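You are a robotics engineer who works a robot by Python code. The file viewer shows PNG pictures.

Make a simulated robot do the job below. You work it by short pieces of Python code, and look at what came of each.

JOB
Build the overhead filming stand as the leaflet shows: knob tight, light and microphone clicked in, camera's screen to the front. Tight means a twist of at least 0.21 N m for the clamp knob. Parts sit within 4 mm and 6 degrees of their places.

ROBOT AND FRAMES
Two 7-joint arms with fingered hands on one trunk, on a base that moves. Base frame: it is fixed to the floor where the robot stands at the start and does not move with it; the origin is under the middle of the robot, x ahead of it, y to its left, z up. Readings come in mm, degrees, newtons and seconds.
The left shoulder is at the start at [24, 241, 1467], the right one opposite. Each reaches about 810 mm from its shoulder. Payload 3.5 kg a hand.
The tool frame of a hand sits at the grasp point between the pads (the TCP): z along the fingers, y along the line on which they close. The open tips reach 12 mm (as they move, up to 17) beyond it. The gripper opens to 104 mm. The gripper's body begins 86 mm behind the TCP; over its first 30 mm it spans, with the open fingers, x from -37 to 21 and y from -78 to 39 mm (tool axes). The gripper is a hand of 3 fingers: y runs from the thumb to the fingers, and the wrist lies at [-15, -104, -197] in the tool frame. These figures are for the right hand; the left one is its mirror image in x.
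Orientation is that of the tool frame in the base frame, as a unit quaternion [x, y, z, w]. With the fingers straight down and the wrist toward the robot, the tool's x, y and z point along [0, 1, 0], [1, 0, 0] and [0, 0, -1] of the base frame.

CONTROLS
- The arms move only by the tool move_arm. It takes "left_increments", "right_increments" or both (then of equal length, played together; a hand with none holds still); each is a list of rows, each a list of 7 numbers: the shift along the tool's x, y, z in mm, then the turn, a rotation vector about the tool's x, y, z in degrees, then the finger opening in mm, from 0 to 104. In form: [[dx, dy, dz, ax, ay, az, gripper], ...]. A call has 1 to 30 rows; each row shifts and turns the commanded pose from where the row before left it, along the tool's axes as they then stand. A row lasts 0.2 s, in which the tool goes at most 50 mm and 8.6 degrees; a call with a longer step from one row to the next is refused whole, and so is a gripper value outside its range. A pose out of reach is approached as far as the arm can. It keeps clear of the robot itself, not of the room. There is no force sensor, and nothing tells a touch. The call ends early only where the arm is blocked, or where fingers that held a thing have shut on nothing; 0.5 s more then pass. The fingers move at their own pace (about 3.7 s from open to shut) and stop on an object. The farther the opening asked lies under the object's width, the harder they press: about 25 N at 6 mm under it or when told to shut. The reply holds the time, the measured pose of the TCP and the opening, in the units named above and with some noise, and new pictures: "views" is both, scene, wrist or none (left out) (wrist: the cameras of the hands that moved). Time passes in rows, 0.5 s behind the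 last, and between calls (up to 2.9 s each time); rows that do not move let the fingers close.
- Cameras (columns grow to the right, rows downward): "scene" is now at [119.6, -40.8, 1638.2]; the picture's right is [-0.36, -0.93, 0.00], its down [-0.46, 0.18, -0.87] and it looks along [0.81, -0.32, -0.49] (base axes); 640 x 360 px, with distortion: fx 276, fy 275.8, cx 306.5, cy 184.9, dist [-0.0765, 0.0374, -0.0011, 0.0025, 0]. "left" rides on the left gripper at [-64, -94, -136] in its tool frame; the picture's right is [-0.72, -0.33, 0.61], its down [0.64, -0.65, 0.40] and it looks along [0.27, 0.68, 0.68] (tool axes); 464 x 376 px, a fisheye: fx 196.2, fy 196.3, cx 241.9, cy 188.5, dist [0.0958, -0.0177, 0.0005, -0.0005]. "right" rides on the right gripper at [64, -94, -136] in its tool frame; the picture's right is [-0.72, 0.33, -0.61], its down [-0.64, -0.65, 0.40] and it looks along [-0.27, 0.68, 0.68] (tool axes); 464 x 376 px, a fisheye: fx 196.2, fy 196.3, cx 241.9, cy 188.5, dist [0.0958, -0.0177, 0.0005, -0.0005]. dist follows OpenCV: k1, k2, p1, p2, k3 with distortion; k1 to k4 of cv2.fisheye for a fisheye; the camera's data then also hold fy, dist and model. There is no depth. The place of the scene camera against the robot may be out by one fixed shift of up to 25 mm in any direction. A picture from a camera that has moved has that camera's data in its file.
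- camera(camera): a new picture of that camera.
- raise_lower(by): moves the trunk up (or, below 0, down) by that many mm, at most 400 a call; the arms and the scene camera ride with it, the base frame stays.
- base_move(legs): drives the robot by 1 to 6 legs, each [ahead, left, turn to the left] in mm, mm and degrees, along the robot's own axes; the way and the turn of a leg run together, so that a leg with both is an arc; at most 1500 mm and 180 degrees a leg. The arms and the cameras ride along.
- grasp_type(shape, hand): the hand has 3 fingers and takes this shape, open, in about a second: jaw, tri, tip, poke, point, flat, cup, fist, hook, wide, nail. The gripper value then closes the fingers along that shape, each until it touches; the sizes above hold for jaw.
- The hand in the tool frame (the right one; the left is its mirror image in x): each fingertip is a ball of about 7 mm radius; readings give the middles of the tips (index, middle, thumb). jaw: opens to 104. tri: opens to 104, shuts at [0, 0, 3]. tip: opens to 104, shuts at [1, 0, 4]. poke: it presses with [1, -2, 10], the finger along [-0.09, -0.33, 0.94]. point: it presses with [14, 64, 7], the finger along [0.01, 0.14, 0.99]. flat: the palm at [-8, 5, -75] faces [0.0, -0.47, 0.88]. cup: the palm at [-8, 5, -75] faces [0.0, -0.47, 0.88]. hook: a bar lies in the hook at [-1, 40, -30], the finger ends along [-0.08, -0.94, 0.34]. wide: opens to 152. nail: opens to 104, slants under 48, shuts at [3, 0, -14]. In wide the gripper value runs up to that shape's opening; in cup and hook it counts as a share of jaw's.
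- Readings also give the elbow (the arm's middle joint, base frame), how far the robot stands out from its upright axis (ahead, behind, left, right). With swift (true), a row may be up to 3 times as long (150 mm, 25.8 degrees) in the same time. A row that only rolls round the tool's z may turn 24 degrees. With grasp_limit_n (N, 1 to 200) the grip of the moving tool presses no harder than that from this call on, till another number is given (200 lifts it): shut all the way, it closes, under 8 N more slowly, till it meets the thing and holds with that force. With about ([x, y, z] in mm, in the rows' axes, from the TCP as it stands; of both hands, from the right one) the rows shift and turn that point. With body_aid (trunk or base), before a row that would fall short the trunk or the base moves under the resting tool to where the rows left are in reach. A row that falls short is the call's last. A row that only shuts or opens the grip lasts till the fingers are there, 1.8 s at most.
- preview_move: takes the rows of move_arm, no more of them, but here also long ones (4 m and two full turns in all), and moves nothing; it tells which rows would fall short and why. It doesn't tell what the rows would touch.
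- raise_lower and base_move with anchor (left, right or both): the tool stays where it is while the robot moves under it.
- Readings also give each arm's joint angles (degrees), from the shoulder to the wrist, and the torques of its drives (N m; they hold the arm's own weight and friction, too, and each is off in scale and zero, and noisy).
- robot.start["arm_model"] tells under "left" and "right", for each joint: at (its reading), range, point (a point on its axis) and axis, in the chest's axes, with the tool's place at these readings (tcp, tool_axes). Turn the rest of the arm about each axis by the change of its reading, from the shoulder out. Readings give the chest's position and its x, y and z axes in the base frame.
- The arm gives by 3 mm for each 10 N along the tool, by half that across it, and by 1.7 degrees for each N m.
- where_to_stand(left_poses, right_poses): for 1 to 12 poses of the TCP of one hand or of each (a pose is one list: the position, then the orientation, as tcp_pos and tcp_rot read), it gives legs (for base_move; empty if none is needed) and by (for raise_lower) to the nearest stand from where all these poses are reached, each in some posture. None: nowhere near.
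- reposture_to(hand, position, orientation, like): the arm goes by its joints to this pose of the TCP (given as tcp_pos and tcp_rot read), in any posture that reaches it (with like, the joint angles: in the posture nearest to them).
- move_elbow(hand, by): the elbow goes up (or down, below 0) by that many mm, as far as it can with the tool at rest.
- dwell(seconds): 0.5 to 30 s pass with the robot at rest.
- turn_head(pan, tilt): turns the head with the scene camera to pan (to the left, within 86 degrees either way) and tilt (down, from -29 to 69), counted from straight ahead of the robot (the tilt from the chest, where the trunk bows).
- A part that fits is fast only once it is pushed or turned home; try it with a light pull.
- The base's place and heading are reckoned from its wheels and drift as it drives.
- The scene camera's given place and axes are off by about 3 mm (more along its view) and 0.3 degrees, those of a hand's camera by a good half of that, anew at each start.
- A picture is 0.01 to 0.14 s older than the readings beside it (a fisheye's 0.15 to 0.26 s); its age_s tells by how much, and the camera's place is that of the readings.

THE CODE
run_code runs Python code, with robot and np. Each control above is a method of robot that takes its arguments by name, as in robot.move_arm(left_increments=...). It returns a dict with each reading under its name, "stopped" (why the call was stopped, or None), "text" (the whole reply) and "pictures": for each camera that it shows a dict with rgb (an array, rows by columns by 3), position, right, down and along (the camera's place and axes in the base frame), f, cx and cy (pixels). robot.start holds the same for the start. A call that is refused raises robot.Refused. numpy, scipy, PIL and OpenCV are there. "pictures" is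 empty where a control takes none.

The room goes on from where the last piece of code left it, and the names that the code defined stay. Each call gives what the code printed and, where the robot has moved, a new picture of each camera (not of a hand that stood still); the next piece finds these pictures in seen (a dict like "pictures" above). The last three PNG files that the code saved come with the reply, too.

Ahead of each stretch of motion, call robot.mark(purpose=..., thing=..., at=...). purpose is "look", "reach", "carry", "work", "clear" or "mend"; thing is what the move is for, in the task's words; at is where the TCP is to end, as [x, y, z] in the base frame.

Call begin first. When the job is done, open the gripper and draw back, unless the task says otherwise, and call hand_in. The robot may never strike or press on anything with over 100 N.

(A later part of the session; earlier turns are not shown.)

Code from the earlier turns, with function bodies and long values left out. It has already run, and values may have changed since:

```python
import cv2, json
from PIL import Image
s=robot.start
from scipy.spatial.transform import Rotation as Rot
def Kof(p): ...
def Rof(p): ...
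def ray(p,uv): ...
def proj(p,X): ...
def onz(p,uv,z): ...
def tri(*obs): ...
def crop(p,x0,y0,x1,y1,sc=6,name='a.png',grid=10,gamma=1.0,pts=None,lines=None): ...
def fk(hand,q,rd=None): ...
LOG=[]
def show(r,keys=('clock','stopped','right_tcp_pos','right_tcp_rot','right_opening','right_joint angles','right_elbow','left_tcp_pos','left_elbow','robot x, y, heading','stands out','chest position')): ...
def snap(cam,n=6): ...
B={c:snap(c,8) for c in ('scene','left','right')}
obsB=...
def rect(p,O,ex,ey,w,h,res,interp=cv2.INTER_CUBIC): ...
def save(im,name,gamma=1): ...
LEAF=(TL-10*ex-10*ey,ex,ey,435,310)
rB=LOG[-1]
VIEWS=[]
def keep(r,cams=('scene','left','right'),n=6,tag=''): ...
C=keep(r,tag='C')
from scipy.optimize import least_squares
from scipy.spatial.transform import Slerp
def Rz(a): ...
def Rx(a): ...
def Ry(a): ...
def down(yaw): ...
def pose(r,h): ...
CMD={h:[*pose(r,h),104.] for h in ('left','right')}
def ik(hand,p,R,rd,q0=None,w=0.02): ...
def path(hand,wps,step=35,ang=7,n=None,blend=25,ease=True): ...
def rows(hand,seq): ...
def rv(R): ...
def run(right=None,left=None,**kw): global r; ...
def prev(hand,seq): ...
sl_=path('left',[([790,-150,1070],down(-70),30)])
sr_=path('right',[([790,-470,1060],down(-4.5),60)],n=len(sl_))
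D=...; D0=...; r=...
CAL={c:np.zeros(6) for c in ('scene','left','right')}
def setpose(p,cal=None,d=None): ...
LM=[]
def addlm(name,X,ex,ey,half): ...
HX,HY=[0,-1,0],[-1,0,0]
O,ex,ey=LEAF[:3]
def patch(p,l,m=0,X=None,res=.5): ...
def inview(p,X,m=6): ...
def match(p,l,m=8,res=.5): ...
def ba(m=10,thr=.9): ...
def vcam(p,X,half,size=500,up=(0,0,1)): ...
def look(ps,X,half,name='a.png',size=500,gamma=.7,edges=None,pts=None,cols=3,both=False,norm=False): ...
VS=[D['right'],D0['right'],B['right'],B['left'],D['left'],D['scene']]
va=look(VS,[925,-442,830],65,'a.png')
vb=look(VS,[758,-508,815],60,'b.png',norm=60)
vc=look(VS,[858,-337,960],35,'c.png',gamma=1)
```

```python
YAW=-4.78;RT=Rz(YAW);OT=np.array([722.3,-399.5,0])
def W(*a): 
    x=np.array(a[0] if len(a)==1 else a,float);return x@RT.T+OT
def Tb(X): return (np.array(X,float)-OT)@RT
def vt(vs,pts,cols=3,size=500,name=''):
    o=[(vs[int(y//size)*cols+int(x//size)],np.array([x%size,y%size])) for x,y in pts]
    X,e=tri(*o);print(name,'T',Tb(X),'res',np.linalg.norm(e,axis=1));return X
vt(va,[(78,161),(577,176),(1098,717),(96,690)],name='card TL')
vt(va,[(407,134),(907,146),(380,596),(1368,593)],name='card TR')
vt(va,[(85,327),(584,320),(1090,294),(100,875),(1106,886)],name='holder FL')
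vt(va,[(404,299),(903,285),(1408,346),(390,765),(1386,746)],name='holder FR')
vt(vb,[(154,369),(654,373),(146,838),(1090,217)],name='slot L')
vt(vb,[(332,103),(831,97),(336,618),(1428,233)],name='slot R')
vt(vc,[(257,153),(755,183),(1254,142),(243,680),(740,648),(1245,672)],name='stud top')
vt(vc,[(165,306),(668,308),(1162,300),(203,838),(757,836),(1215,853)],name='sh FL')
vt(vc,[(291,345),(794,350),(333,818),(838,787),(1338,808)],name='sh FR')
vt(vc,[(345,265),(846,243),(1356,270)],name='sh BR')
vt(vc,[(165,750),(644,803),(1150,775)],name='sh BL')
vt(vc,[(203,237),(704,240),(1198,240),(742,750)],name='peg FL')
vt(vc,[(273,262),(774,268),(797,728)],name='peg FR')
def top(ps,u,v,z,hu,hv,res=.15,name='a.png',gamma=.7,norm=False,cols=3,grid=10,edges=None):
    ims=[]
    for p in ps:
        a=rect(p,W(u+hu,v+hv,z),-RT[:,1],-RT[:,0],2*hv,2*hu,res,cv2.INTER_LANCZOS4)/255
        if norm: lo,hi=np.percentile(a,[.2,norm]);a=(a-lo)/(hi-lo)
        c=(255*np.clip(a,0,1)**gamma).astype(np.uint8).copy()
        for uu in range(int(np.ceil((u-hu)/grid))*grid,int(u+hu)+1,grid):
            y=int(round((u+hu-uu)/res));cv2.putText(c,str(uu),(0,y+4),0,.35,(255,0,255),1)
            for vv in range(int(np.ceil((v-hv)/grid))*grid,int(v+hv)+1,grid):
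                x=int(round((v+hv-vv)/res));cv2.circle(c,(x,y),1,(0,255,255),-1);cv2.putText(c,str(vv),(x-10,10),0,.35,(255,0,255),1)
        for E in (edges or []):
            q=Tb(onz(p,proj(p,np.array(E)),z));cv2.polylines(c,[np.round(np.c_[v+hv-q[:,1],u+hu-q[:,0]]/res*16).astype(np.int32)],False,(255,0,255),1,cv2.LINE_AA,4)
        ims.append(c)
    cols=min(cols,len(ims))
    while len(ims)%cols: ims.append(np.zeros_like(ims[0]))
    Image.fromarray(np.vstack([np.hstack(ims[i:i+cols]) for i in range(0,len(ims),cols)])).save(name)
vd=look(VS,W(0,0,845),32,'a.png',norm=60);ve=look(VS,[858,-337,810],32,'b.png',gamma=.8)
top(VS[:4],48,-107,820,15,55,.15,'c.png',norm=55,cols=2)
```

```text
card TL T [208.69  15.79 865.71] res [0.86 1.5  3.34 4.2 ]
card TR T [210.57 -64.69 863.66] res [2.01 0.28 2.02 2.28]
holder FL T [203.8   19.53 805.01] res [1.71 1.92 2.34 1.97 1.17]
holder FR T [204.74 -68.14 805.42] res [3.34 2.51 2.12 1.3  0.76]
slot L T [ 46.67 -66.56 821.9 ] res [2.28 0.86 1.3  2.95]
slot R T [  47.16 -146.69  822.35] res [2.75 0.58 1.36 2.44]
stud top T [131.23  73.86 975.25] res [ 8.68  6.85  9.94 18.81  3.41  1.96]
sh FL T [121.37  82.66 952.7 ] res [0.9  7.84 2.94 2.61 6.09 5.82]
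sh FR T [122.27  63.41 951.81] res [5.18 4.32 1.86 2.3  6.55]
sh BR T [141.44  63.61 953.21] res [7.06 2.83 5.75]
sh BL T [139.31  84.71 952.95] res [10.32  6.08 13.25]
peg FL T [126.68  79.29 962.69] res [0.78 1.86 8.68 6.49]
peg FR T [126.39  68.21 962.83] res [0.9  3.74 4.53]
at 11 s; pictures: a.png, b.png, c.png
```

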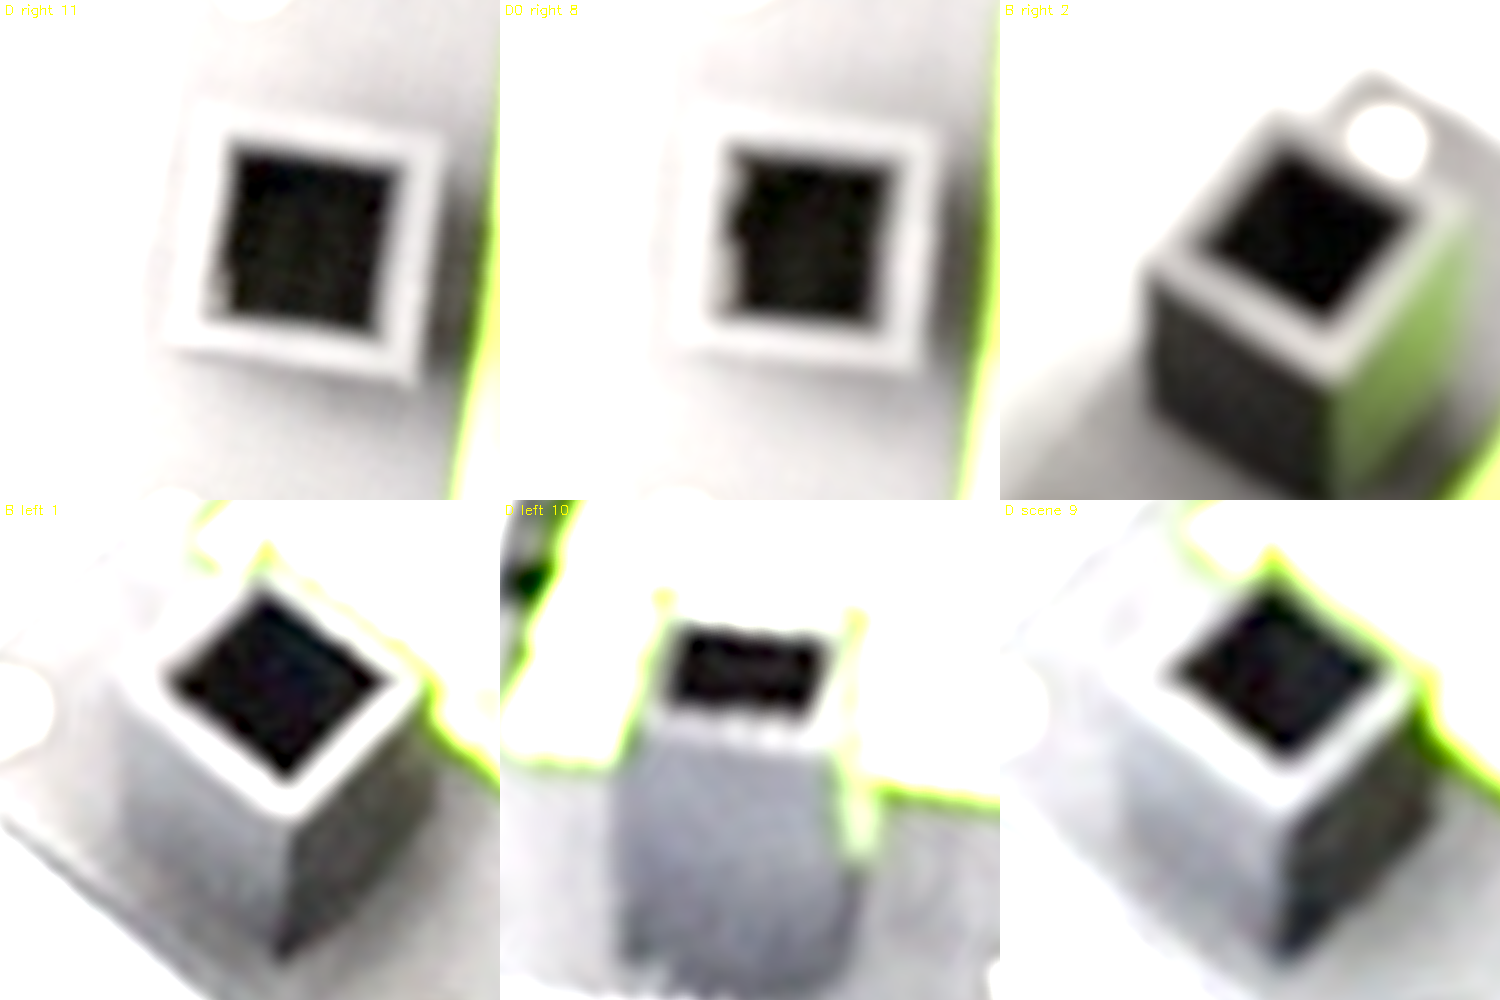

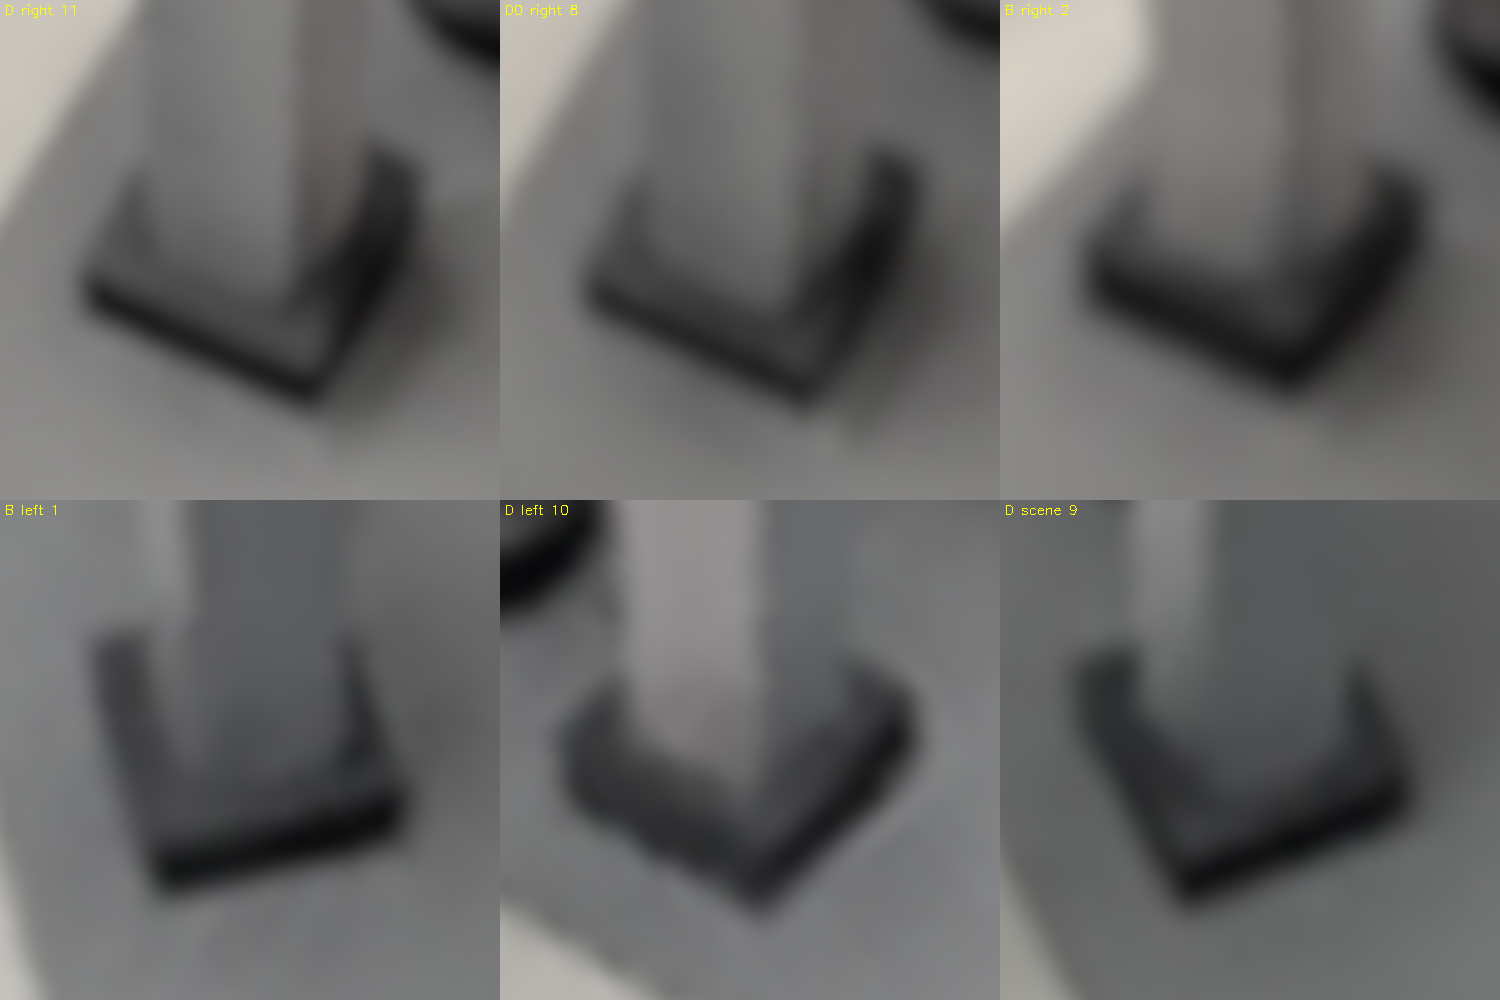

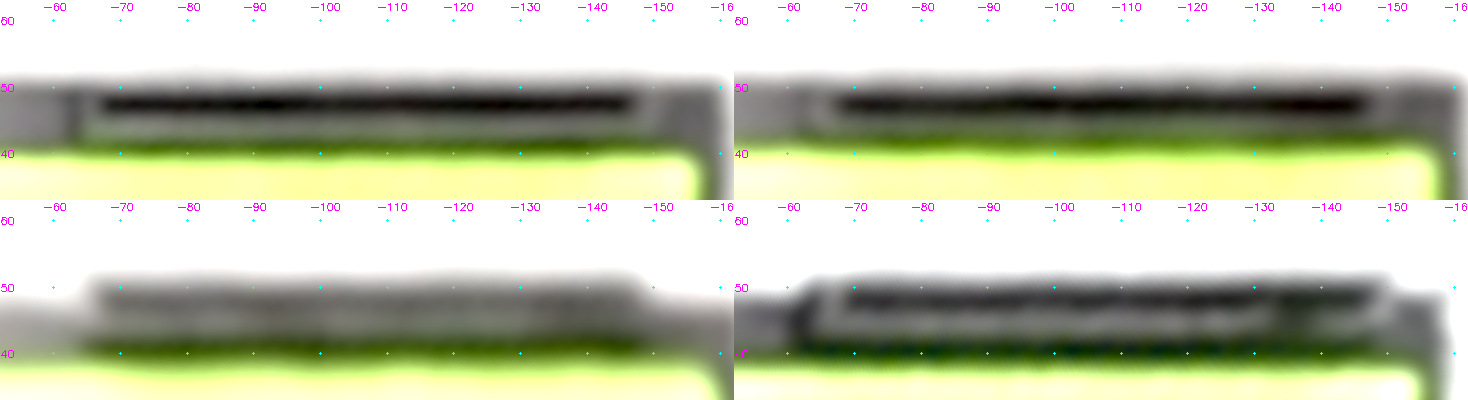

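```python
c4=[vt(vd,[(230,146),(724,148),(1283,145),(160,681),(660,706),(1160,677)],name='BL'),vt(vd,[(404,165),(901,157),(1420,215),(262,588),(680,621),(1273,578)],name='BR'),vt(vd,[(379,342),(880,334),(1328,325),(392,681),(836,636),(1396,668)],name='FR'),vt(vd,[(206,320),(705,322),(1192,252),(287,787),(812,722),(1284,770)],name='FL')]
SOCK=np.mean(c4,0);print(Tb(SOCK))
robot.mark(purpose='reach',thing='reflector card',at=W(210,-24.4,853).tolist())
run(right=path('right',[(W(205,-26,925),down(YAW),28),(W(210,-24.4,890),None,28)]))
E=keep(r,tag='E')
```

```text
BL T [ 11.69   3.69 853.63] res [4.43 6.59 9.3  2.19 6.5  4.94]
BR T [ 12.81 -17.36 851.15] res [2.51 4.82 6.44 7.43 5.78 6.1 ]
FR T [ -8.79 -17.15 852.49] res [ 7.15  3.55 13.09  7.01  8.27  8.68]
FL T [ -9.32   3.75 854.03] res [6.02 8.8  9.79 7.69 6.81 8.11]
[  1.6   -6.77 852.83]
t 11.9 stopped None {'right hand out of reach, approached as far as the arm can': 'row 4 (row 4: joint 1, 2 at its end (1 is at the shoulder); short by 9.0 mm and 0.0 degrees)', "right joints allow a turn about the tool's z of": [0.0, -10.0]}
right at [ 877.6 -453.4  943. ] err [-51.94 -12.09  53.  ] rot err [0.17 0.16 0.16] open 27.9 elbow [592.4, -514.8, 1349.4]
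  q [-66.3, 146.8, 27.2, 93.7, 41.6, -19.1, 94.2] tau [11.2, 1.28, 4.0, -1.73, -0.52, -0.02, -0.16] tips [[6.3, 16.4, 3.5], [-11.4, 19.6, 3.0], [-0.5, -15.3, 1.2]] chest [433.0, -65.6, 1287.7]
at 12 s; pictures: scene, right
```

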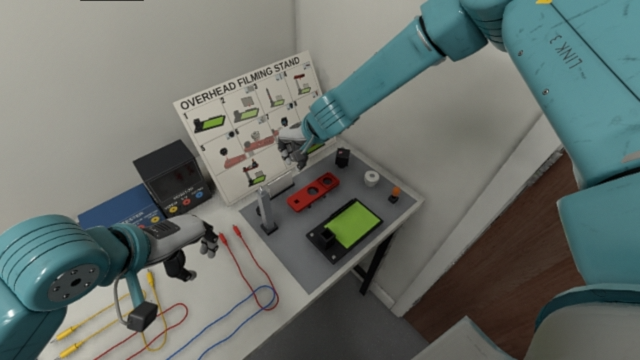

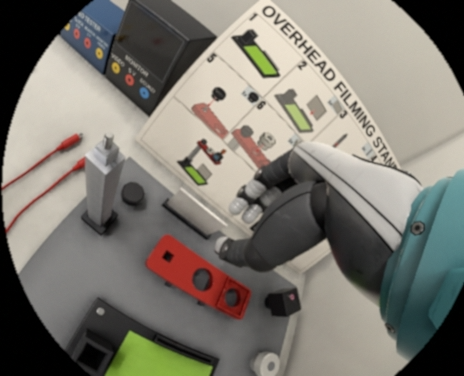

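```python
robot.mark(purpose='mend',thing='right elbow, to reach the reflector card',at=r['right_tcp_pos'])
r=robot.move_elbow(hand='right',by=-190);LOG.append(r);print(r['text'])
```

```text
clock: 12.3
left_tcp_pos: [789.9, -150.4, 990.2]
left_tcp_rot: [0.985, 0.173, 0.0, 0.0]
left_opening: 29.4
left_shape: jaw
left_fingertips: [[-5.2, 21.8, 3.9], [10.1, 21.4, 4.4], [-0.3, -22.5, 2.6]]
left_joint angles: [41.9, 22.0, -51.7, 119.2, 41.1, -83.0, 12.2]
left_joint torques: [14.56, -0.91, 5.65, 2.45, -0.02, 0.45, 0.19]
left_elbow: [719.8, 202.5, 1070.0]
right_tcp_pos: [878.1, -453.3, 943.4]
right_tcp_rot: [0.735, 0.678, 0.0, -0.001]
right_opening: 27.8
right_shape: jaw
right_fingertips: [[6.1, 20.6, 4.0], [-10.6, 21.0, 4.9], [0.3, -21.0, 3.1]]
right_joint angles: [-66.2, 146.7, 27.2, 93.9, 41.5, -19.2, 94.2]
right_joint torques: [10.83, 0.99, 4.07, -1.87, -0.45, 0.01, -0.17]
right_elbow: [596.3, -516.8, 1350.3]
right hand out of reach, approached as far as the arm can: row 1
trunk travel left (down, up): [-382.0, 372.0]
robot x, y, heading: [405.4, -61.5, -14.8]
stands out: [617.0, 240.0, 402.0, 471.0]
chest position: [433.2, -65.5, 1286.6]
chest axes: [[0.9646, -0.2538, -0.0717], [0.2545, 0.9671, 0.0001], [0.0693, -0.0183, 0.9974]]
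head pan, tilt: [-30.0, 50.0]
at 12 s; pictures: scene
```

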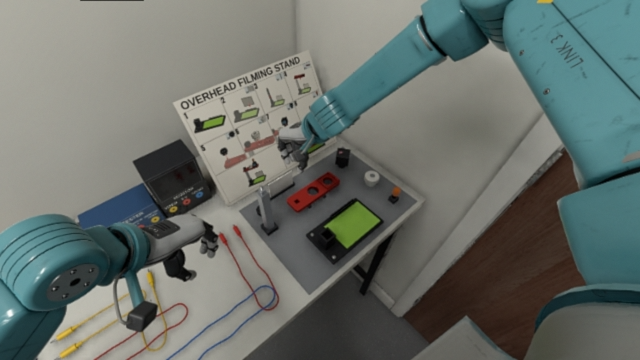

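```python
q0=np.array(r['right_joint angles'])
HP=np.array([[0,30,11],[0,-30,11],[24,45,-40],[-28,45,-40],[64,-94,-136],[-15,-104,-197]])
def sim(q1,verbose=False):
    o=[]
    for t in np.linspace(0,1,11):
        p,R,pts=fk('right',q0+t*(q1-q0),r);o.append((p,R,pts))
        if verbose: print('%.1f'%t,'tcp',Tb(p),'z',RT.T@R[:,2],'cam',Tb(p+R@HP[4]),'wrist',Tb(pts[5]),'elb',Tb(pts[3]))
    return o
for tgt in (W(160,-40,960),W(200,-30,930)):
  for seed in ([55,35,-62,80,44,-50,30],[90,40,-110,80,20,-20,70],[75,40,-90,80,-20,-20,100],[75,40,-90,80,70,-30,10]):
    q1,e,el=ik('right',tgt,down(YAW),r,seed);print(q1,e,el);sim(q1,True)
```

```text
38]
0.3 tcp [  38.25 -373.34 1073.04] z [ 0.06 -0.3  -0.95] cam [ -12.34 -232.51 1168.09] wrist [ -68.54 -272.1  1241.42] elb [-293.66 -210.18 1395.84]
0.4 tcp [ -15.77 -402.91 1049.38] z [ 0.04 -0.25 -0.97] cam [ -49.62 -262.37 1151.99] wrist [-111.5  -298.55 1222.43] elb [-339.89 -223.64 1365.92]
0.5 tcp [ -40.23 -392.38 1002.87] z [ 0.03 -0.16 -0.99] cam [ -66.54 -261.32 1119.31] wrist [-130.57 -300.97 1185.86] elb [-365.04 -231.15 1321.91]
0.6 tcp [ -29.05 -348.33  953.61] z [ 0.02 -0.04 -1.  ] cam [ -58.06 -232.42 1084.56] wrist [-120.65 -281.2  1146.24] elb [-365.26 -233.16 1273.6 ]
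0.7 tcp [  10.92 -279.92  919.63] z [ 0.02  0.06 -1.  ] cam [ -29.12 -181.19 1061.31] wrist [ -85.59 -242.21 1117.78] elb [-341.13 -229.79 1231.38]
0.8 tcp [  64.93 -198.    910.59] z [ 0.    0.12 -0.99] cam [   8.74 -115.25 1056.95] wrist [ -36.05 -188.02 1109.85] elb [-297.5  -220.84 1204.34]
0.9 tcp [ 117.79 -114.25  926.31] z [-0.01  0.1  -0.99] cam [  43.09  -43.64 1070.74] wrist [  14.74 -123.65 1124.54] elb [-242.38 -205.85 1198.65]
1.0 tcp [160.01 -40.   960.  ] z [-0.  0. -1.] cam [  66.01   23.98 1096.  ] wrist [  55.61  -55.07 1157.17] elb [-185.45 -184.36 1216.65]
[ 56.85  40.3  -61.25  82.2   44.39 -55.71  30.92] 0.0010965106929041804 [ 544.27 -525.27 1146.98]
0.0 tcp [160.88 -39.56 943.08] z [-0.  0. -1.] cam [  67.22   24.28 1079.38] wrist [  57.1   -54.82 1140.55] elb [-115.64 -127.59 1348.46]
0.1 tcp [ 157.98 -189.51 1010.68] z [ 0.09 -0.18 -0.98] cam [  66.97  -86.1  1122.26] wrist [  35.78 -149.6  1193.65] elb [-172.03 -166.61 1380.42]
0.2 tcp [ 112.97 -308.92 1058.56] z [ 0.1  -0.3  -0.95] cam [  38.54 -178.41 1152.65] wrist [  -8.34 -226.56 1227.39] elb [-234.46 -196.54 1389.65]
0.3 tcp [  48.83 -389.35 1070.67] z [ 0.07 -0.34 -0.94] cam [  -3.62 -244.86 1158.98] wrist [ -60.09 -281.61 1233.56] elb [-292.89 -217.42 1375.13]
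0.4 tcp [  -8.46 -427.58 1045.49] z [ 0.03 -0.31 -0.95] cam [ -41.68 -280.88 1139.3 ] wrist [-102.81 -312.64 1212.49] elb [-337.8  -229.62 1339.95]
0.5 tcp [ -38.31 -424.9   994.56] z [-0.   -0.23 -0.97] cam [ -60.65 -285.2  1101.38] wrist [-122.98 -319.21 1172.5 ] elb [-361.8  -233.62 1290.83]
0.6 tcp [ -31.18 -386.09  937.11] z [-0.02 -0.12 -0.99] cam [ -53.18 -259.51 1059.25] wrist [-113.73 -302.12 1127.2 ] elb [-360.94 -229.86 1236.87]
0.7 tcp [  10.04 -318.35  892.73] z [-0.03 -0.02 -1.  ] cam [ -21.48 -208.02 1027.85] wrist [ -76.43 -263.16 1091.41] elb [-335.39 -218.6  1187.95]
0.8 tcp [  72.92 -230.32  875.12] z [-0.03  0.05 -1.  ] cam [  24.4  -136.88 1017.73] wrist [ -19.93 -204.91 1076.94] elb [-289.29 -199.91 1152.97]
0.9 tcp [ 141.07 -131.21  888.87] z [-0.03  0.06 -1.  ] cam [  70.9   -53.53 1031.93] wrist [  42.21 -130.78 1089.44] elb [-230.04 -173.76 1138.36]
1.0 tcp [200. -30. 930.] z [ 0. -0. -1.] cam [ 106.01   34.   1065.99] wrist [  95.6   -45.05 1127.16] elb [-166.93 -140.17 1146.98]
[  91.65   40.61 -117.45   82.2    57.18  -33.27   56.46] 0.01788227742782973 [ 583.02 -536.61 1261.34]
0.0 tcp [160.88 -39.56 943.08] z [-0.  0. -1.] cam [  67.22   24.28 1079.38] wrist [  57.1   -54.82 1140.55] elb [-115.64 -127.59 1348.46]
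0.1 tcp [ 144.17 -213.13 1015.95] z [ 0.07 -0.17 -0.98] cam [  60.01 -106.26 1129.62] wrist [  25.4  -168.92 1200.18] elb [-179.41 -167.18 1390.99]
0.2 tcp [  77.21 -340.66 1059.85] z [ 0.08 -0.25 -0.97] cam [  16.   -209.22 1161.84] wrist [ -37.09 -256.72 1232.74] elb [-250.91 -196.77 1403.18]
0.3 tcp [  -2.8  -411.48 1053.39] z [ 0.07 -0.22 -0.97] cam [ -39.93 -273.82 1158.73] wrist [-104.79 -311.65 1225.54] elb [-314.84 -216.93 1384.5 ]
0.4 tcp [ -58.05 -425.15 1002.58] z [ 0.07 -0.12 -0.99] cam [ -79.91 -296.3  1122.35] wrist [-151.22 -332.25 1183.38] elb [-357.54 -228.64 1341.68]
0.5 tcp [ -67.27 -389.45  933.13] z [ 0.08  0.02 -1.  ] cam [ -86.45 -279.15 1070.58] wrist [-159.91 -321.11 1124.83] elb [-370.28 -232.87 1287.06]
0.6 tcp [ -32.1  -318.04  874.64] z [ 0.09  0.17 -0.98] cam [ -59.1  -229.86 1026.03] wrist [-129.77 -283.85 1072.86] elb [-351.24 -230.22 1235.45]
0.7 tcp [  29.11 -228.3   846.08] z [ 0.06  0.27 -0.96] cam [ -11.58 -159.79 1004.44] wrist [ -73.02 -228.21 1045.01] elb [-305.65 -220.77 1200.53]
0.8 tcp [  94.74 -139.2   850.53] z [ 0.01  0.29 -0.96] cam [  38.04  -82.9  1008.76] wrist [  -7.65 -163.44 1047.83] elb [-244.19 -204.25 1191.85]
0.9 tcp [151.96 -68.65 880.62] z [-0.02  0.2  -0.98] cam [  77.7   -13.97 1032.01] wrist [  51.07  -99.39 1077.79] elb [-180.35 -180.18 1212.99]
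1.0 tcp [200. -30. 930.] z [ 0. -0. -1.] cam [ 105.99   34.01 1065.98] wrist [  95.58  -45.05 1127.15] elb [-127.37 -148.24 1261.34]
[  82.58   43.08 -102.58   82.21   54.7   -39.7    49.19] 0.037208416520207704 [ 569.81 -541.98 1231.1 ]
0.0 tcp [160.88 -39.56 943.08] z [-0.  0. -1.] cam [  67.22   24.28 1079.38] wrist [  57.1   -54.82 1140.55] elb [-115.64 -127.59 1348.46]
0.1 tcp [ 148.77 -205.89 1014.98] z [ 0.08 -0.18 -0.98] cam [  62.56  -99.84 1127.88] wrist [  29.12 -162.65 1198.87] elb [-176.5  -166.18 1388.78]
0.2 tcp [  88.91 -331.56 1061.59] z [ 0.09 -0.27 -0.96] cam [  23.82 -199.81 1160.74] wrist [ -27.19 -247.34 1233.14] elb [-244.74 -195.43 1401.47]
0.3 tcp [  13.3  -406.74 1062.76] z [ 0.07 -0.27 -0.96] cam [ -28.   -265.91 1162.19] wrist [ -90.12 -303.21 1231.84] elb [-306.99 -215.76 1385.71]
0.4 tcp [ -44.05 -429.91 1021.11] z [ 0.05 -0.19 -0.98] cam [ -68.35 -293.99 1132.29] wrist [-136.48 -328.46 1197.65] elb [-351.01 -227.99 1346.79]
0.5 tcp [ -61.22 -406.39  957.19] z [ 0.05 -0.06 -1.  ] cam [ -80.   -285.05 1085.06] wrist [-150.23 -324.41 1145.22] elb [-368.37 -232.92 1294.92]
0.6 tcp [ -35.13 -346.5   897.58] z [ 0.05  0.07 -1.  ] cam [ -59.42 -244.36 1040.41] wrist [-127.52 -294.72 1094.51] elb [-356.21 -231.1  1242.89]
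0.7 tcp [  21.16 -263.84  862.63] z [ 0.04  0.18 -0.98] cam [ -16.19 -180.53 1014.58] wrist [ -76.54 -244.77 1062.86] elb [-317.7  -222.65 1203.26]
0.8 tcp [  87.97 -173.75  859.77] z [ 0.01  0.21 -0.98] cam [  33.62 -104.66 1013.7 ] wrist [ -12.71 -181.32 1059.28] elb [-261.12 -207.34 1185.69]
0.9 tcp [149.56 -91.49 884.89] z [-0.02  0.16 -0.99] cam [  76.18  -29.15 1033.73] wrist [  48.16 -112.08 1083.12] elb [-197.87 -184.79 1195.11]
1.0 tcp [199.99 -29.99 930.  ] z [ 0. -0. -1.] cam [ 105.98   34.02 1065.97] wrist [  95.56  -45.03 1127.14] elb [-140.08 -154.69 1231.1 ]
[ 73.06  43.69 -87.52  82.19  51.56 -45.68  42.54] 0.01446291183512444 [ 558.77 -541.2  1200.81]
0.0 tcp [160.88 -39.56 943.08] z [-0.  0. -1.] cam [  67.22   24.28 1079.38] wrist [  57.1   -54.82 1140.55] elb [-115.64 -127.59 1348.46]
0.1 tcp [ 152.62 -199.14 1013.43] z [ 0.08 -0.18 -0.98] cam [  64.57  -94.07 1125.82] wrist [  32.12 -157.12 1197.05] elb [-174.22 -165.8  1386.01]
0.2 tcp [  99.05 -322.45 1061.22] z [ 0.09 -0.28 -0.96] cam [  30.34 -190.98 1158.28] wrist [ -18.88 -238.72 1231.76] elb [-239.69 -195.03 1398.18]
0.3 tcp [  28.04 -400.35 1067.86] z [ 0.07 -0.3  -0.95] cam [ -17.48 -257.61 1162.62] wrist [ -77.2  -294.66 1234.46] elb [-300.23 -215.55 1383.98]
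0.4 tcp [ -29.88 -430.55 1033.76] z [ 0.04 -0.24 -0.97] cam [ -57.28 -289.61 1137.73] wrist [-122.52 -322.97 1206.52] elb [-344.83 -228.01 1347.66]
0.5 tcp [ -52.99 -416.54  975.33] z [ 0.03 -0.13 -0.99] cam [ -72.54 -286.9  1094.65] wrist [-139.65 -324.09 1159.57] elb [-365.45 -233.1  1297.75]
0.6 tcp [ -35.   -366.08  916.1 ] z [ 0.02 -0.01 -1.  ] cam [ -57.74 -253.08 1050.78] wrist [-123.05 -300.3  1110.83] elb [-358.61 -231.28 1245.39]
0.7 tcp [  15.55 -289.83  876.57] z [ 0.01  0.1  -1.  ] cam [ -19.09 -194.69 1022.07] wrist [ -77.72 -255.23 1076.83] elb [-325.99 -222.74 1201.98]
0.8 tcp [  81.66 -200.11  867.26] z [-0.01  0.15 -0.99] cam [  29.68 -120.53 1016.89] wrist [ -16.38 -193.69 1068.12] elb [-273.92 -207.33 1176.99]
0.9 tcp [ 146.49 -109.64  887.56] z [-0.02  0.12 -0.99] cam [  74.29  -40.81 1034.1 ] wrist [  45.6  -121.46 1086.76] elb [-211.99 -184.78 1176.2 ]
1.0 tcp [200. -30. 930.] z [-0.  0. -1.] cam [ 106.01   33.99 1066.  ] wrist [  95.61  -45.07 1127.17] elb [-151.15 -154.83 1200.81]
at 12 s; pictures: none, as the robot has not moved
```

```python
def track(hand,q,p1,R1,rd,n=25):
    q=np.array(q,float);p0,R0,_=fk(hand,q,rd);sl=Slerp([0,1],Rot.from_matrix([R0,R1]))
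    for t in np.linspace(0,1,n+1)[1:]: q,e,el=ik(hand,p0+t*(np.array(p1)-p0),sl(t).as_matrix(),rd,q)
    return q,e,el
rC,rD0,rD=C['right']['rd'],D0['right']['rd'],D['right']['rd']
for h in ('right','left'):
  for a,b in ((rB,rC),(rC,rD0),(rD0,rD),(rD,r)):
    print(h,track(h,a[h+'_joint angles'],*pose(b,h),b)[0],b[h+'_joint angles'])
# wall from the scene pictures
print('table corner',Tb(onz(D['scene'],(423,203),800)),Tb(onz(B['right'],(244,163),800)))
res=[]
for u in (-80,-40,0,40,80):
  for v in (-100,-60,-20,20):
    for z in (940,980,1030):
      for seed in ([20,65,-30,120,44,-60,40],[55,60,-62,120,44,-60,40],[80,60,-100,120,44,-60,60],[-20,70,10,120,44,-60,40]):
        q1,e,el=ik('right',W(u,v,z),down(YAW),r,seed)
        if e>.5 or q1[1]>80: continue
        o=sim(q1);P=np.array([Tb(a[0]) for a in o])
        res.append((np.linalg.norm(np.diff(P,axis=0),axis=1).sum(),u,v,z,P[:,1].min(),P[:,2].min(),q1))
res.sort(key=lambda a:-a[4])
for a in res[:25]:print(np.array(a[:6]),a[6])
```

```text
right [  0.08 111.03 -42.12 122.75  22.75 -17.76  83.8 ] [0.7, 110.7, -42.6, 122.9, 22.7, -18.1, 83.5]
right [-57.13 130.46  23.97 111.8   38.77 -25.89  86.54] [-58.0, 129.2, 25.7, 112.1, 39.9, -27.1, 84.4]
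right [-54.77 126.15  25.37 115.74  37.99 -29.23  84.22] [-57.6, 123.5, 30.0, 115.4, 40.7, -31.4, 79.0]
right [-64.   145.    25.79  96.55  37.7  -18.71  97.29] [-66.2, 146.7, 27.2, 93.9, 41.5, -19.2, 94.2]
left [  27.44   -8.18  -62.57  111.64  -15.27 -112.69   56.02] [27.4, -7.9, -62.6, 112.0, -15.1, -112.8, 56.0]
left [ 36.03  17.33 -45.78 115.66  38.89 -85.63   5.42] [41.1, 21.9, -51.9, 116.0, 42.3, -81.1, 10.7]
left [ 41.75  22.06 -51.81 119.27  40.99 -82.91  12.33] [41.7, 22.0, -51.7, 119.0, 41.0, -82.8, 12.1]
left [ 41.86  21.81 -51.73 119.19  40.86 -83.1   12.39] [41.9, 22.0, -51.7, 119.2, 41.1, -83.0, 12.2]
table corner [ -81.36 -306.51  800.  ] [ 284.16 -318.07  800.  ]
[ 332.2   -80.   -100.   1030.   -161.    943.08] [-32.42  59.57  35.99 141.57  58.13 -71.1   21.05]
[ 344.74  -40.    -60.   1030.   -166.92  943.08] [-13.95  77.16   9.01 141.21  51.02 -64.92  42.41]
[ 330.59  -80.   -100.    980.   -167.01  943.08] [-37.51  60.42  28.15 137.99  49.48 -60.33  22.54]
[ 326.08  -40.   -100.   1030.   -175.09  943.08] [-22.72  70.46  22.94 135.67  57.11 -65.66  28.6 ]
[ 380.36  -80.    -60.    940.   -175.4   932.1 ] [-32.26  63.99   9.17 139.19  33.19 -56.27  36.23]
[ 346.    -80.   -100.    940.   -177.21  937.84] [-38.6   62.5   19.86 133.79  42.43 -51.96  25.88]
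[ 338.78  -40.   -100.    980.   -187.01  943.08] [-24.69  71.13  13.54 132.34  48.61 -56.49  31.2 ]
[ 383.21  -40.    -60.   1030.   -187.25  943.08] [ -9.35  68.45   8.62 141.21  50.94 -72.23  36.08]
[ 385.61  -80.   -100.   1030.   -194.55  943.08] [-21.17  49.9   32.03 141.57  56.63 -81.53  14.2 ]
[ 377.85  -80.   -100.    980.   -194.86  943.08] [-29.06  51.14  26.17 137.99  49.66 -68.8   14.58]
[ 401.67  -40.    -60.    980.   -198.87  943.08] [-12.86  68.95   0.25 137.65  41.6  -63.12  38.34]
[ 384.44  -40.   -100.   1030.   -207.06  943.08] [-13.21  60.3   19.75 135.67  55.68 -75.34  21.8 ]
[ 387.56  -40.   -100.    940.   -211.13  940.  ] [-21.31  69.16   3.61 128.39  42.31 -51.63  31.73]
[ 489.46  -40.    -20.    980.   -218.47  943.08] [ -2.94  59.86  -9.33 141.91  35.19 -74.24  39.24]
[ 451.82  -40.    -60.    940.   -220.93  934.43] [-13.31  63.12  -4.5  133.47  35.46 -60.23  34.91]
[ 500.94  -40.    -20.    980.   -224.08  943.08] [ 10.26  74.73 -28.68 141.91  34.18 -64.72  53.84]
[ 524.67  -40.    -20.    940.   -231.56  924.21] [ -7.    55.75 -11.71 137.5   28.78 -69.14  36.35]
[ 419.6     0.   -100.   1030.   -232.77  943.08] [  2.39  72.07  -0.97 128.94  56.51 -66.37  29.96]
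[ 535.78  -40.    -20.    940.   -237.46  930.33] [  5.43  70.4  -30.53 137.49  26.94 -61.31  52.56]
[ 484.71    0.    -60.   1030.   -242.23  943.08] [ 10.56  63.81  -7.58 134.05  50.   -76.46  33.57]
[ 491.03    0.    -60.   1030.   -244.9   943.08] [ 21.6   76.64 -24.95 134.04  51.7  -65.42  43.05]
[ 603.89  -40.     20.    940.   -245.78  908.56] [ -2.09  47.95 -18.79 140.34  21.74 -77.48  37.03]
[ 454.25    0.   -100.    980.   -249.07  943.08] [ -1.18  66.53  -4.35 125.82  48.98 -62.33  27.64]
[ 610.45  -40.     20.    940.   -251.04  915.87] [  9.21  61.   -34.82 140.34  21.89 -71.68  51.97]
[ 552.22    0.    -20.   1030.   -251.68  943.08] [ 16.8   55.61 -13.93 138.11  43.64 -85.83  36.7 ]
at 12 s; pictures: none, as the robot has not moved
```

```python
def jac(hand,q,rd):
    p,R,pts=fk(hand,q,rd);J=np.zeros((6,7));Je=np.zeros((3,7))
    for i in range(7):
        d=np.array(q,float);d[i]+=.01;p2,R2,pt2=fk(hand,d,rd)
        J[:3,i]=(p2-p)/.01;J[3:,i]=200*Rot.from_matrix(R2@R.T).as_rotvec()/.01;Je[:,i]=(pt2[3]-pts[3])/.01
    return J,Je
def selfmo(hand,q,by,rd):
    p,R,pts=fk(hand,q,rd);z0=pts[3][2];el=pts[3]
    for k in range(80):
        J,Je=jac(hand,q,rd);n=np.linalg.svd(J)[2][-1];n*=np.sign(Je[2]@n)*np.sign(by)
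        q2,e,el2=ik(hand,p,R,rd,q+4*n)
        if (el2[2]-el[2])*np.sign(by)<.02:break
        q,el=q2,el2
        if abs(el[2]-z0)>=abs(by):break
    return q,el
for t in [(20,-120,920),(-20,-120,920),(-20,-160,920),(-50,-140,920),(-50,-180,930),(-80,-140,920),(-20,-120,890)]:
    qa,e,ela=track('right',q0,W(t),down(YAW),r)
    qb,elb=selfmo('right',qa,-130,r)
    qc,e2,elc=track('right',qb,W(210,-24.4,853),down(YAW),r)
    print(t,'\n ',qa,ela,round(e,1),'\n ',qb,elb,'\n ',qc,elc,round(e2,1))
```

```text
(20, -120, 920) 
  [-56.64 117.74  14.6  113.68  14.14 -22.39  96.58] [ 461.28 -594.15 1332.61] 0.0 
  [-64.   109.98  27.44 113.68  27.74 -25.62  76.07] [ 433.19 -602.66 1304.53] 
  [-64.   145.    21.15  97.25  12.36 -15.82 122.93] [ 586.19 -524.55 1354.62] 112.1
(-20, -120, 920) 
  [-48.79 110.47   6.34 120.24  11.24 -24.86  92.84] [ 420.01 -601.8  1327.77] 0.0 
  [-64.    98.54  29.34 120.24  29.14 -29.58  65.35] [ 377.67 -605.89 1283.77] 
  [-64.   145.    21.15  97.25  12.36 -15.82 122.94] [ 586.19 -524.55 1354.61] 112.1
(-20, -160, 920) 
  [-42.98 109.45  -0.21 113.96  13.15 -16.61  89.41] [ 408.93 -601.97 1332.4 ] 0.0 
  [-64.    94.15  32.04 113.96  43.26 -25.1   47.09] [ 357.07 -604.14 1276.33] 
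  [-64.   145.    21.15  97.25  12.36 -15.82 122.93] [ 586.19 -524.55 1354.62] 112.1
(-50, -140, 920) 
  [-32.95 105.7  -10.8  121.44   9.15 -21.54  89.37] [ 383.36 -602.89 1329.08] 0.0 
  [ 113.19   92.76 -145.    121.44   37.72  -29.74   47.66] [ 323.67 -597.77 1263.46] 
  [  89.99   27.14 -136.9    67.94   51.43  -17.22   76.02] [ 626.86 -489.33 1244.22] 0.0
(-50, -180, 930) 
  [-23.77 107.7  -20.32 115.7   11.   -12.65  88.2 ] [ 377.6  -599.88 1345.16] 0.0 
  [ 119.33   97.92 -145.    115.7    56.36  -29.66   25.03] [ 302.35 -591.07 1253.03] 
  [  88.01   28.86 -132.13   67.94   52.64  -19.3    70.83] [ 620.97 -494.81 1236.75] 0.0
(-80, -140, 920) 
  [-18.83 105.53 -28.33 125.12  -0.54 -21.51  96.2 ] [ 364.43 -600.42 1337.53] 0.0 
  [ 114.55  101.89 -145.    125.13   40.49  -31.98   37.92] [ 281.61 -583.06 1246.94] 
  [  90.6    26.53 -138.46   67.94   50.85  -16.54   77.92] [ 628.8  -487.35 1246.6 ] 0.0
(-20, -120, 890) 
  [-61.2  111.64  13.94 116.36   1.68 -25.15 101.67] [ 435.29 -602.04 1308.95] 0.0 
  [-64.   108.39  18.95 116.36   7.37 -25.44  93.18] [ 422.36 -604.3  1298.68] 
  [-64.   145.    21.15  97.25  12.36 -15.82 122.94] [ 586.19 -524.55 1354.61] 112.1
at 12 s; pictures: none, as the robot has not moved
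```

```python
qa,e,ela=track('right',q0,W(-60,-145,925),down(YAW),r);print(qa,ela)
for by in (-20,-30,-40,-50):
    qb,elb=selfmo('right',qa,by,r);print('by',by,qb,elb);q=qb
    for t in [(210,-24,853),(47,-107,865),(131,74,940),(2,-7,990),(140,-80,820),(2,-50,980)]:
        q,e2,elc=track('right',q,W(t),down(YAW),r,15);print('    ',t,q,elc,round(e2,1))
CMD['right'][:2]=pose(r,'right');CMD['right'][2]=28
sq=path('right',[(W(-60,-145,925),down(YAW),28)],step=45);prev('right',sq)
```

```text
[-24.99 106.16 -19.42 122.51   7.02 -20.28  91.  ] [ 374.96 -601.23 1337.27]
by -20 [-13.84 100.11 -26.16 122.51  21.33 -22.02  72.15] [ 350.96 -601.95 1315.67]
     (210, -24, 853) [ 43.63  27.1  -43.08  67.97  33.66 -51.37  16.98] [ 547.25 -468.2  1084.48] 0.0
     (47, -107, 865) [ 16.37  58.74 -33.74 103.18  39.8  -46.15  26.25] [ 385.35 -559.67 1123.91] 0.0
     (131, 74, 940) [ 37.36  30.44 -43.5  106.51  23.48 -78.29  37.28] [ 516.87 -476.58 1070.71] 0.0
     (2, -7, 990) [ 18.75  59.98 -27.55 136.17  36.79 -76.54  43.87] [ 390.08 -566.06 1134.43] 0.0
     (140, -80, 820) [ 31.49  38.52 -39.17  77.75  37.53 -45.78  14.99] [ 476.24 -505.09 1075.78] 0.0
     (2, -50, 980) [ 13.55  68.57 -24.16 131.49  41.55 -64.9   41.48] [ 365.18 -582.21 1169.9 ] 0.0
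by -30 [ -4.06  97.51 -33.95 122.51  26.82 -23.33  64.57] [ 340.71 -601.29 1305.02]
     (210, -24, 853) [ 44.97  28.29 -46.33  67.97  34.99 -50.35  18.91] [ 548.4 -473.4 1089.8] 0.0
     (47, -107, 865) [ 19.17  60.68 -38.24 103.18  39.7  -44.5   29.04] [ 388.7  -565.44 1133.38] 0.0
     (131, 74, 940) [ 39.23  32.04 -46.33 106.51  24.64 -77.3   39.55] [ 519.19 -484.07 1078.41] 0.0
     (2, -7, 990) [ 22.11  62.79 -32.11 136.17  37.16 -74.47  46.71] [ 392.49 -573.66 1148.55] 0.0
     (140, -80, 820) [ 33.31  40.14 -43.15  77.75  38.41 -44.36  17.56] [ 478.15 -511.53 1082.99] 0.0
     (2, -50, 980) [ 17.81  71.43 -29.91 131.48  41.54 -62.62  44.35] [ 368.23 -588.07 1184.51] 0.0
by -40 [  9.86  95.61 -46.22 122.51  30.78 -24.6   58.87] [ 332.66 -600.28 1295.92]
     (210, -24, 853) [ 47.84  30.42 -52.88  67.97  37.51 -48.26  22.67] [ 551.26 -482.74 1100.78] 0.0
     (47, -107, 865) [ 25.1   63.69 -47.04 103.18  39.25 -41.71  33.99] [ 395.42 -574.22 1149.72] 0.0
     (131, 74, 940) [ 43.17  34.88 -52.07 106.51  26.77 -75.28  43.87] [ 524.13 -497.23 1094.05] 0.0
     (2, -7, 990) [ 29.32  66.92 -41.2  136.17  37.52 -71.15  51.26] [ 397.41 -584.05 1171.58] 0.0
     (140, -80, 820) [ 37.22  42.86 -51.02  77.75  39.86 -41.64  22.45] [ 482.76 -522.45 1097.06] 0.0
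     (2, -50, 980) [ 26.52  75.   -40.61 131.48  41.32 -59.54  48.33] [ 373.36 -594.73 1204.55] 0.0
by -50 [ 32.8   94.31 -67.59 122.51  34.1  -25.95  53.9 ] [ 325.32 -598.92 1286.98]
     (210, -24, 853) [ 55.34  34.   -68.34  67.97  42.71 -43.19  31.05] [ 560.29 -499.14 1127.48] 0.0
     (47, -107, 865) [ 39.22  67.56 -65.98 103.18  37.51 -37.05  43.24] [ 409.69 -585.95 1177.81] 0.0
     (131, 74, 940) [ 53.09  39.66 -65.7  106.51  30.8  -70.51  52.94] [ 536.62 -519.59 1130.66] 0.0
     (2, -7, 990) [ 45.83  71.7  -60.41 136.17  37.56 -66.26  58.07] [ 406.88 -595.31 1206.17] 0.0
     (140, -80, 820) [ 46.97  46.9  -68.49  77.74  41.83 -35.99  32.85] [ 495.83 -539.51 1126.9 ] 0.0
     (2, -50, 980) [ 44.61  78.41 -61.12 131.48  40.68 -55.8   53.42] [ 381.15 -600.84 1229.31] 0.0
every row is in reach
right fingertips at the last pose, as now bent (base frame): [[673.0, -534.0, 921.0], [672.0, -551.0, 921.0], [631.0, -537.0, 921.0]]
at 12 s; pictures: scene
```

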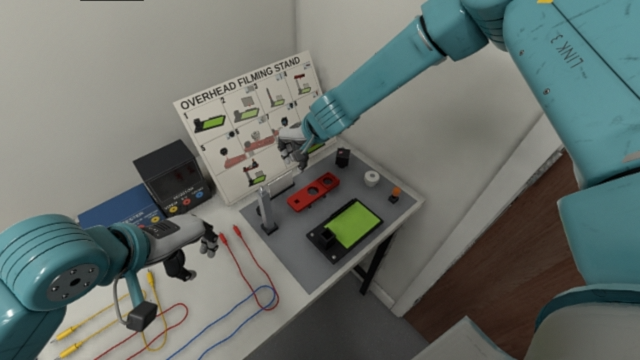

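```python
robot.mark(purpose='mend',thing='right elbow, to reach the reflector card',at=W(-60,-145,925).tolist())
run(right=sq)
F=keep(r,('right',),tag='F')
for by in (-25,-35,-45,-55):
    qb,elb=selfmo('right',np.array(r['right_joint angles']),by,r);print('by',by,qb,elb,track('right',qb,W(210,-24,853),down(YAW),r,15))
```

```text
t 14.2 stopped None {"right joints allow a turn about the tool's z of": [90.0, -310.0]}
right at [ 653.3 -536.2  925.1] err [2.87 2.8  0.1 ] rot err [-0.01 -0.32  0.16] open 27.7 elbow [361.3, -602.4, 1319.7]
  q [-23.1, 101.4, -18.4, 122.0, 16.3, -21.7, 78.3] tau [4.01, 8.47, 4.77, 0.42, -0.31, 0.17, -0.18] tips [[6.1, 20.6, 4.0], [-10.6, 21.0, 4.9], [0.0, -22.5, 3.0]] chest [432.9, -65.6, 1290.0]
by -25 [  0.89  94.9  -37.6  122.    29.27 -24.72  60.22] [ 336.62 -601.29 1295.64] (array([ 45.83,  28.79, -48.79,  67.22,  35.86, -49.02,  20.08]), np.float64(0.0020881376454348127), array([ 549.66, -475.62, 1096.37]))
by -35 [ 29.55  93.23 -64.54 122.    32.94 -26.15  54.7 ] [ 328.53 -599.77 1285.85] (array([ 54.04,  33.27, -66.33,  67.22,  42.01, -43.35,  29.77]), np.float64(0.002396518033712917), array([ 559.27, -495.88, 1126.07]))
by -45 [  75.42   93.08 -108.77  122.     35.97  -27.64   49.9 ] [ 321.24 -597.89 1276.28] (array([  75.11,   34.39, -106.46,   67.22,   51.68,  -29.36,   51.58]), np.float64(0.004347731797039335), array([ 592.91, -509.  , 1195.11]))
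by -55 [ 109.96   94.8  -141.42  122.     38.97  -29.51   44.82] [ 313.28 -595.2  1264.91] (array([  88.39,   27.65, -134.52,   67.22,   51.89,  -17.98,   73.59]), np.float64(0.007833603216213543), array([ 624.42, -490.65, 1241.28]))
at 14 s; pictures: scene, right
```

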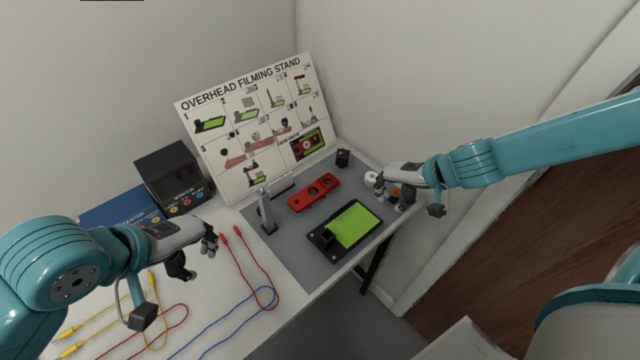

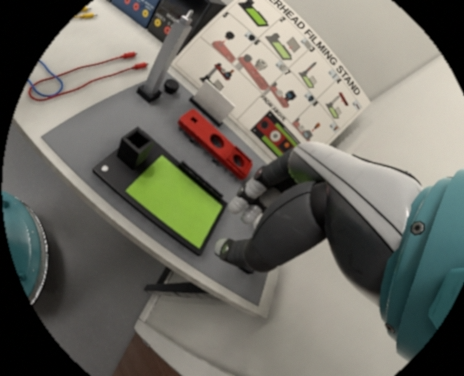

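```python
sq=path('right',[(W(205,-26,920),down(YAW),28),(W(210,-24.4,885),None,28)]);prev('right',sq)
r=robot.move_elbow(hand='right',by=-28);show(r);print([k for k in r if k not in s])
prev('right',sq)
print(robot.preview_move(right_increments=[[0,0,0,0,0,0,28]])['text'],W(210,-24.4,885))
```

```text
every row is in reach
right fingertips at the last pose, as now bent (base frame): [[952.0, -436.0, 881.0], [951.0, -453.0, 881.0], [909.0, -439.0, 882.0]]
clock 15.2
stopped None
right_tcp_pos [653.0, -536.7, 925.2]
right_tcp_rot [0.736, 0.677, 0.001, 0.001]
right_opening 27.7
right_joint angles [-2.6, 95.8, -34.4, 122.2, 28.7, -24.4, 61.6]
right_elbow [337.0, -605.2, 1298.4]
left_tcp_pos [789.9, -150.5, 990.0]
left_elbow [721.0, 205.4, 1070.7]
robot x, y, heading [405.4, -61.5, -14.8]
stands out [443.0, 240.0, 403.0, 608.0]
chest position [432.0, -65.8, 1287.4]
[]
every row is in reach
right fingertips at the last pose, as now bent (base frame): [[952.0, -436.0, 881.0], [951.0, -453.0, 881.0], [909.0, -439.0, 882.0]]
every row is in reach
right fingertips at the last pose, as now bent (base frame): [[673.0, -534.0, 921.0], [672.0, -551.0, 921.0], [630.0, -536.0, 921.0]] [ 929.54 -441.31  885.  ]
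at 15 s; pictures: scene
```

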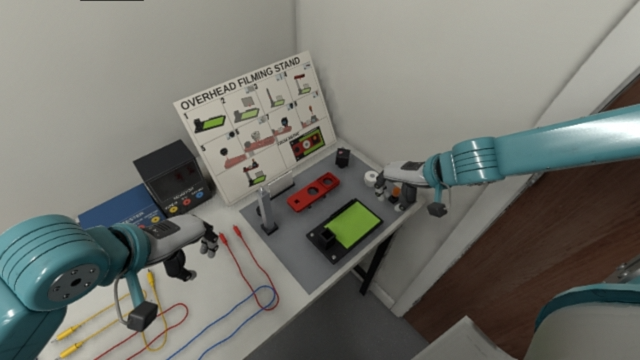

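```python
rng=np.random.default_rng(0)
def sync(hand,n=8):
    tips=np.array(r[hand+'_fingertips']);A=[];Bq=[]
    for i in range(n):
        d=rng.uniform(-120,120,3)
        o=robot.preview_move(**{hand+'_increments':[[*map(float,d),0,0,0,CMD[hand][2]]]})
        A+=list(tips+d);Bq+=o[hand+' fingertips at the last pose, as now bent (base frame)']
    A=np.array(A);Bq=np.array(Bq);Rr,e=Rot.align_vectors(Bq-Bq.mean(0),A-A.mean(0));Rr=Rr.as_matrix();p=Bq.mean(0)-Rr@A.mean(0)
    print('sync',hand,p-CMD[hand][0],rv(Rr@CMD[hand][1].T),'rms',round(e/np.sqrt(len(A)),2));CMD[hand][:2]=p,Rr
sync('right')
def go(wps,hand='right',kw={},**k):
    sq=path(hand,wps,**k)
    t=robot.preview_move(**{hand+'_increments':rows(hand,sq)})['text']
    if 'every row is in reach' not in t: raise RuntimeError(t)
    run(**{hand:sq},**kw)
    print('  T',Tb(pose(r,hand)[0]),'cmd',Tb(CMD[hand][0]))
    if r['stopped'] or any('out of reach' in k for k in r): sync(hand);raise RuntimeError('ended early')
robot.mark(purpose='reach',thing='reflector card',at=W(210,-24.4,853).tolist())
go([(W(200,-28,922),down(YAW),28),(W(210,-24.4,885),None,28)],step=42)
G=keep(r,tag='G')
```

```text
sync right [ 1.93  0.61 -0.13] [-0.14 -0.21  0.08] rms 0.68
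t 17.5 stopped None {"right joints allow a turn about the tool's z of": [90.0, -60.0]}
right at [ 929.  -439.7  884. ] err [-0.54  1.61 -1.  ] rot err [ 0.01  0.16 -0.  ] open 27.7 elbow [542.8, -477.1, 1090.5]
  q [44.6, 28.8, -42.2, 73.3, 34.2, -56.5, 18.2] tau [10.14, 2.79, 4.28, 3.18, -0.4, 0.73, -0.2] tips [[6.1, 20.6, 4.0], [-10.6, 21.0, 4.9], [0.0, -22.5, 3.0]] chest [432.1, -65.8, 1287.6]
  T [209.33 -22.84 884.  ] cmd [210.  -24.4 885. ]
at 17 s; pictures: scene, right
```

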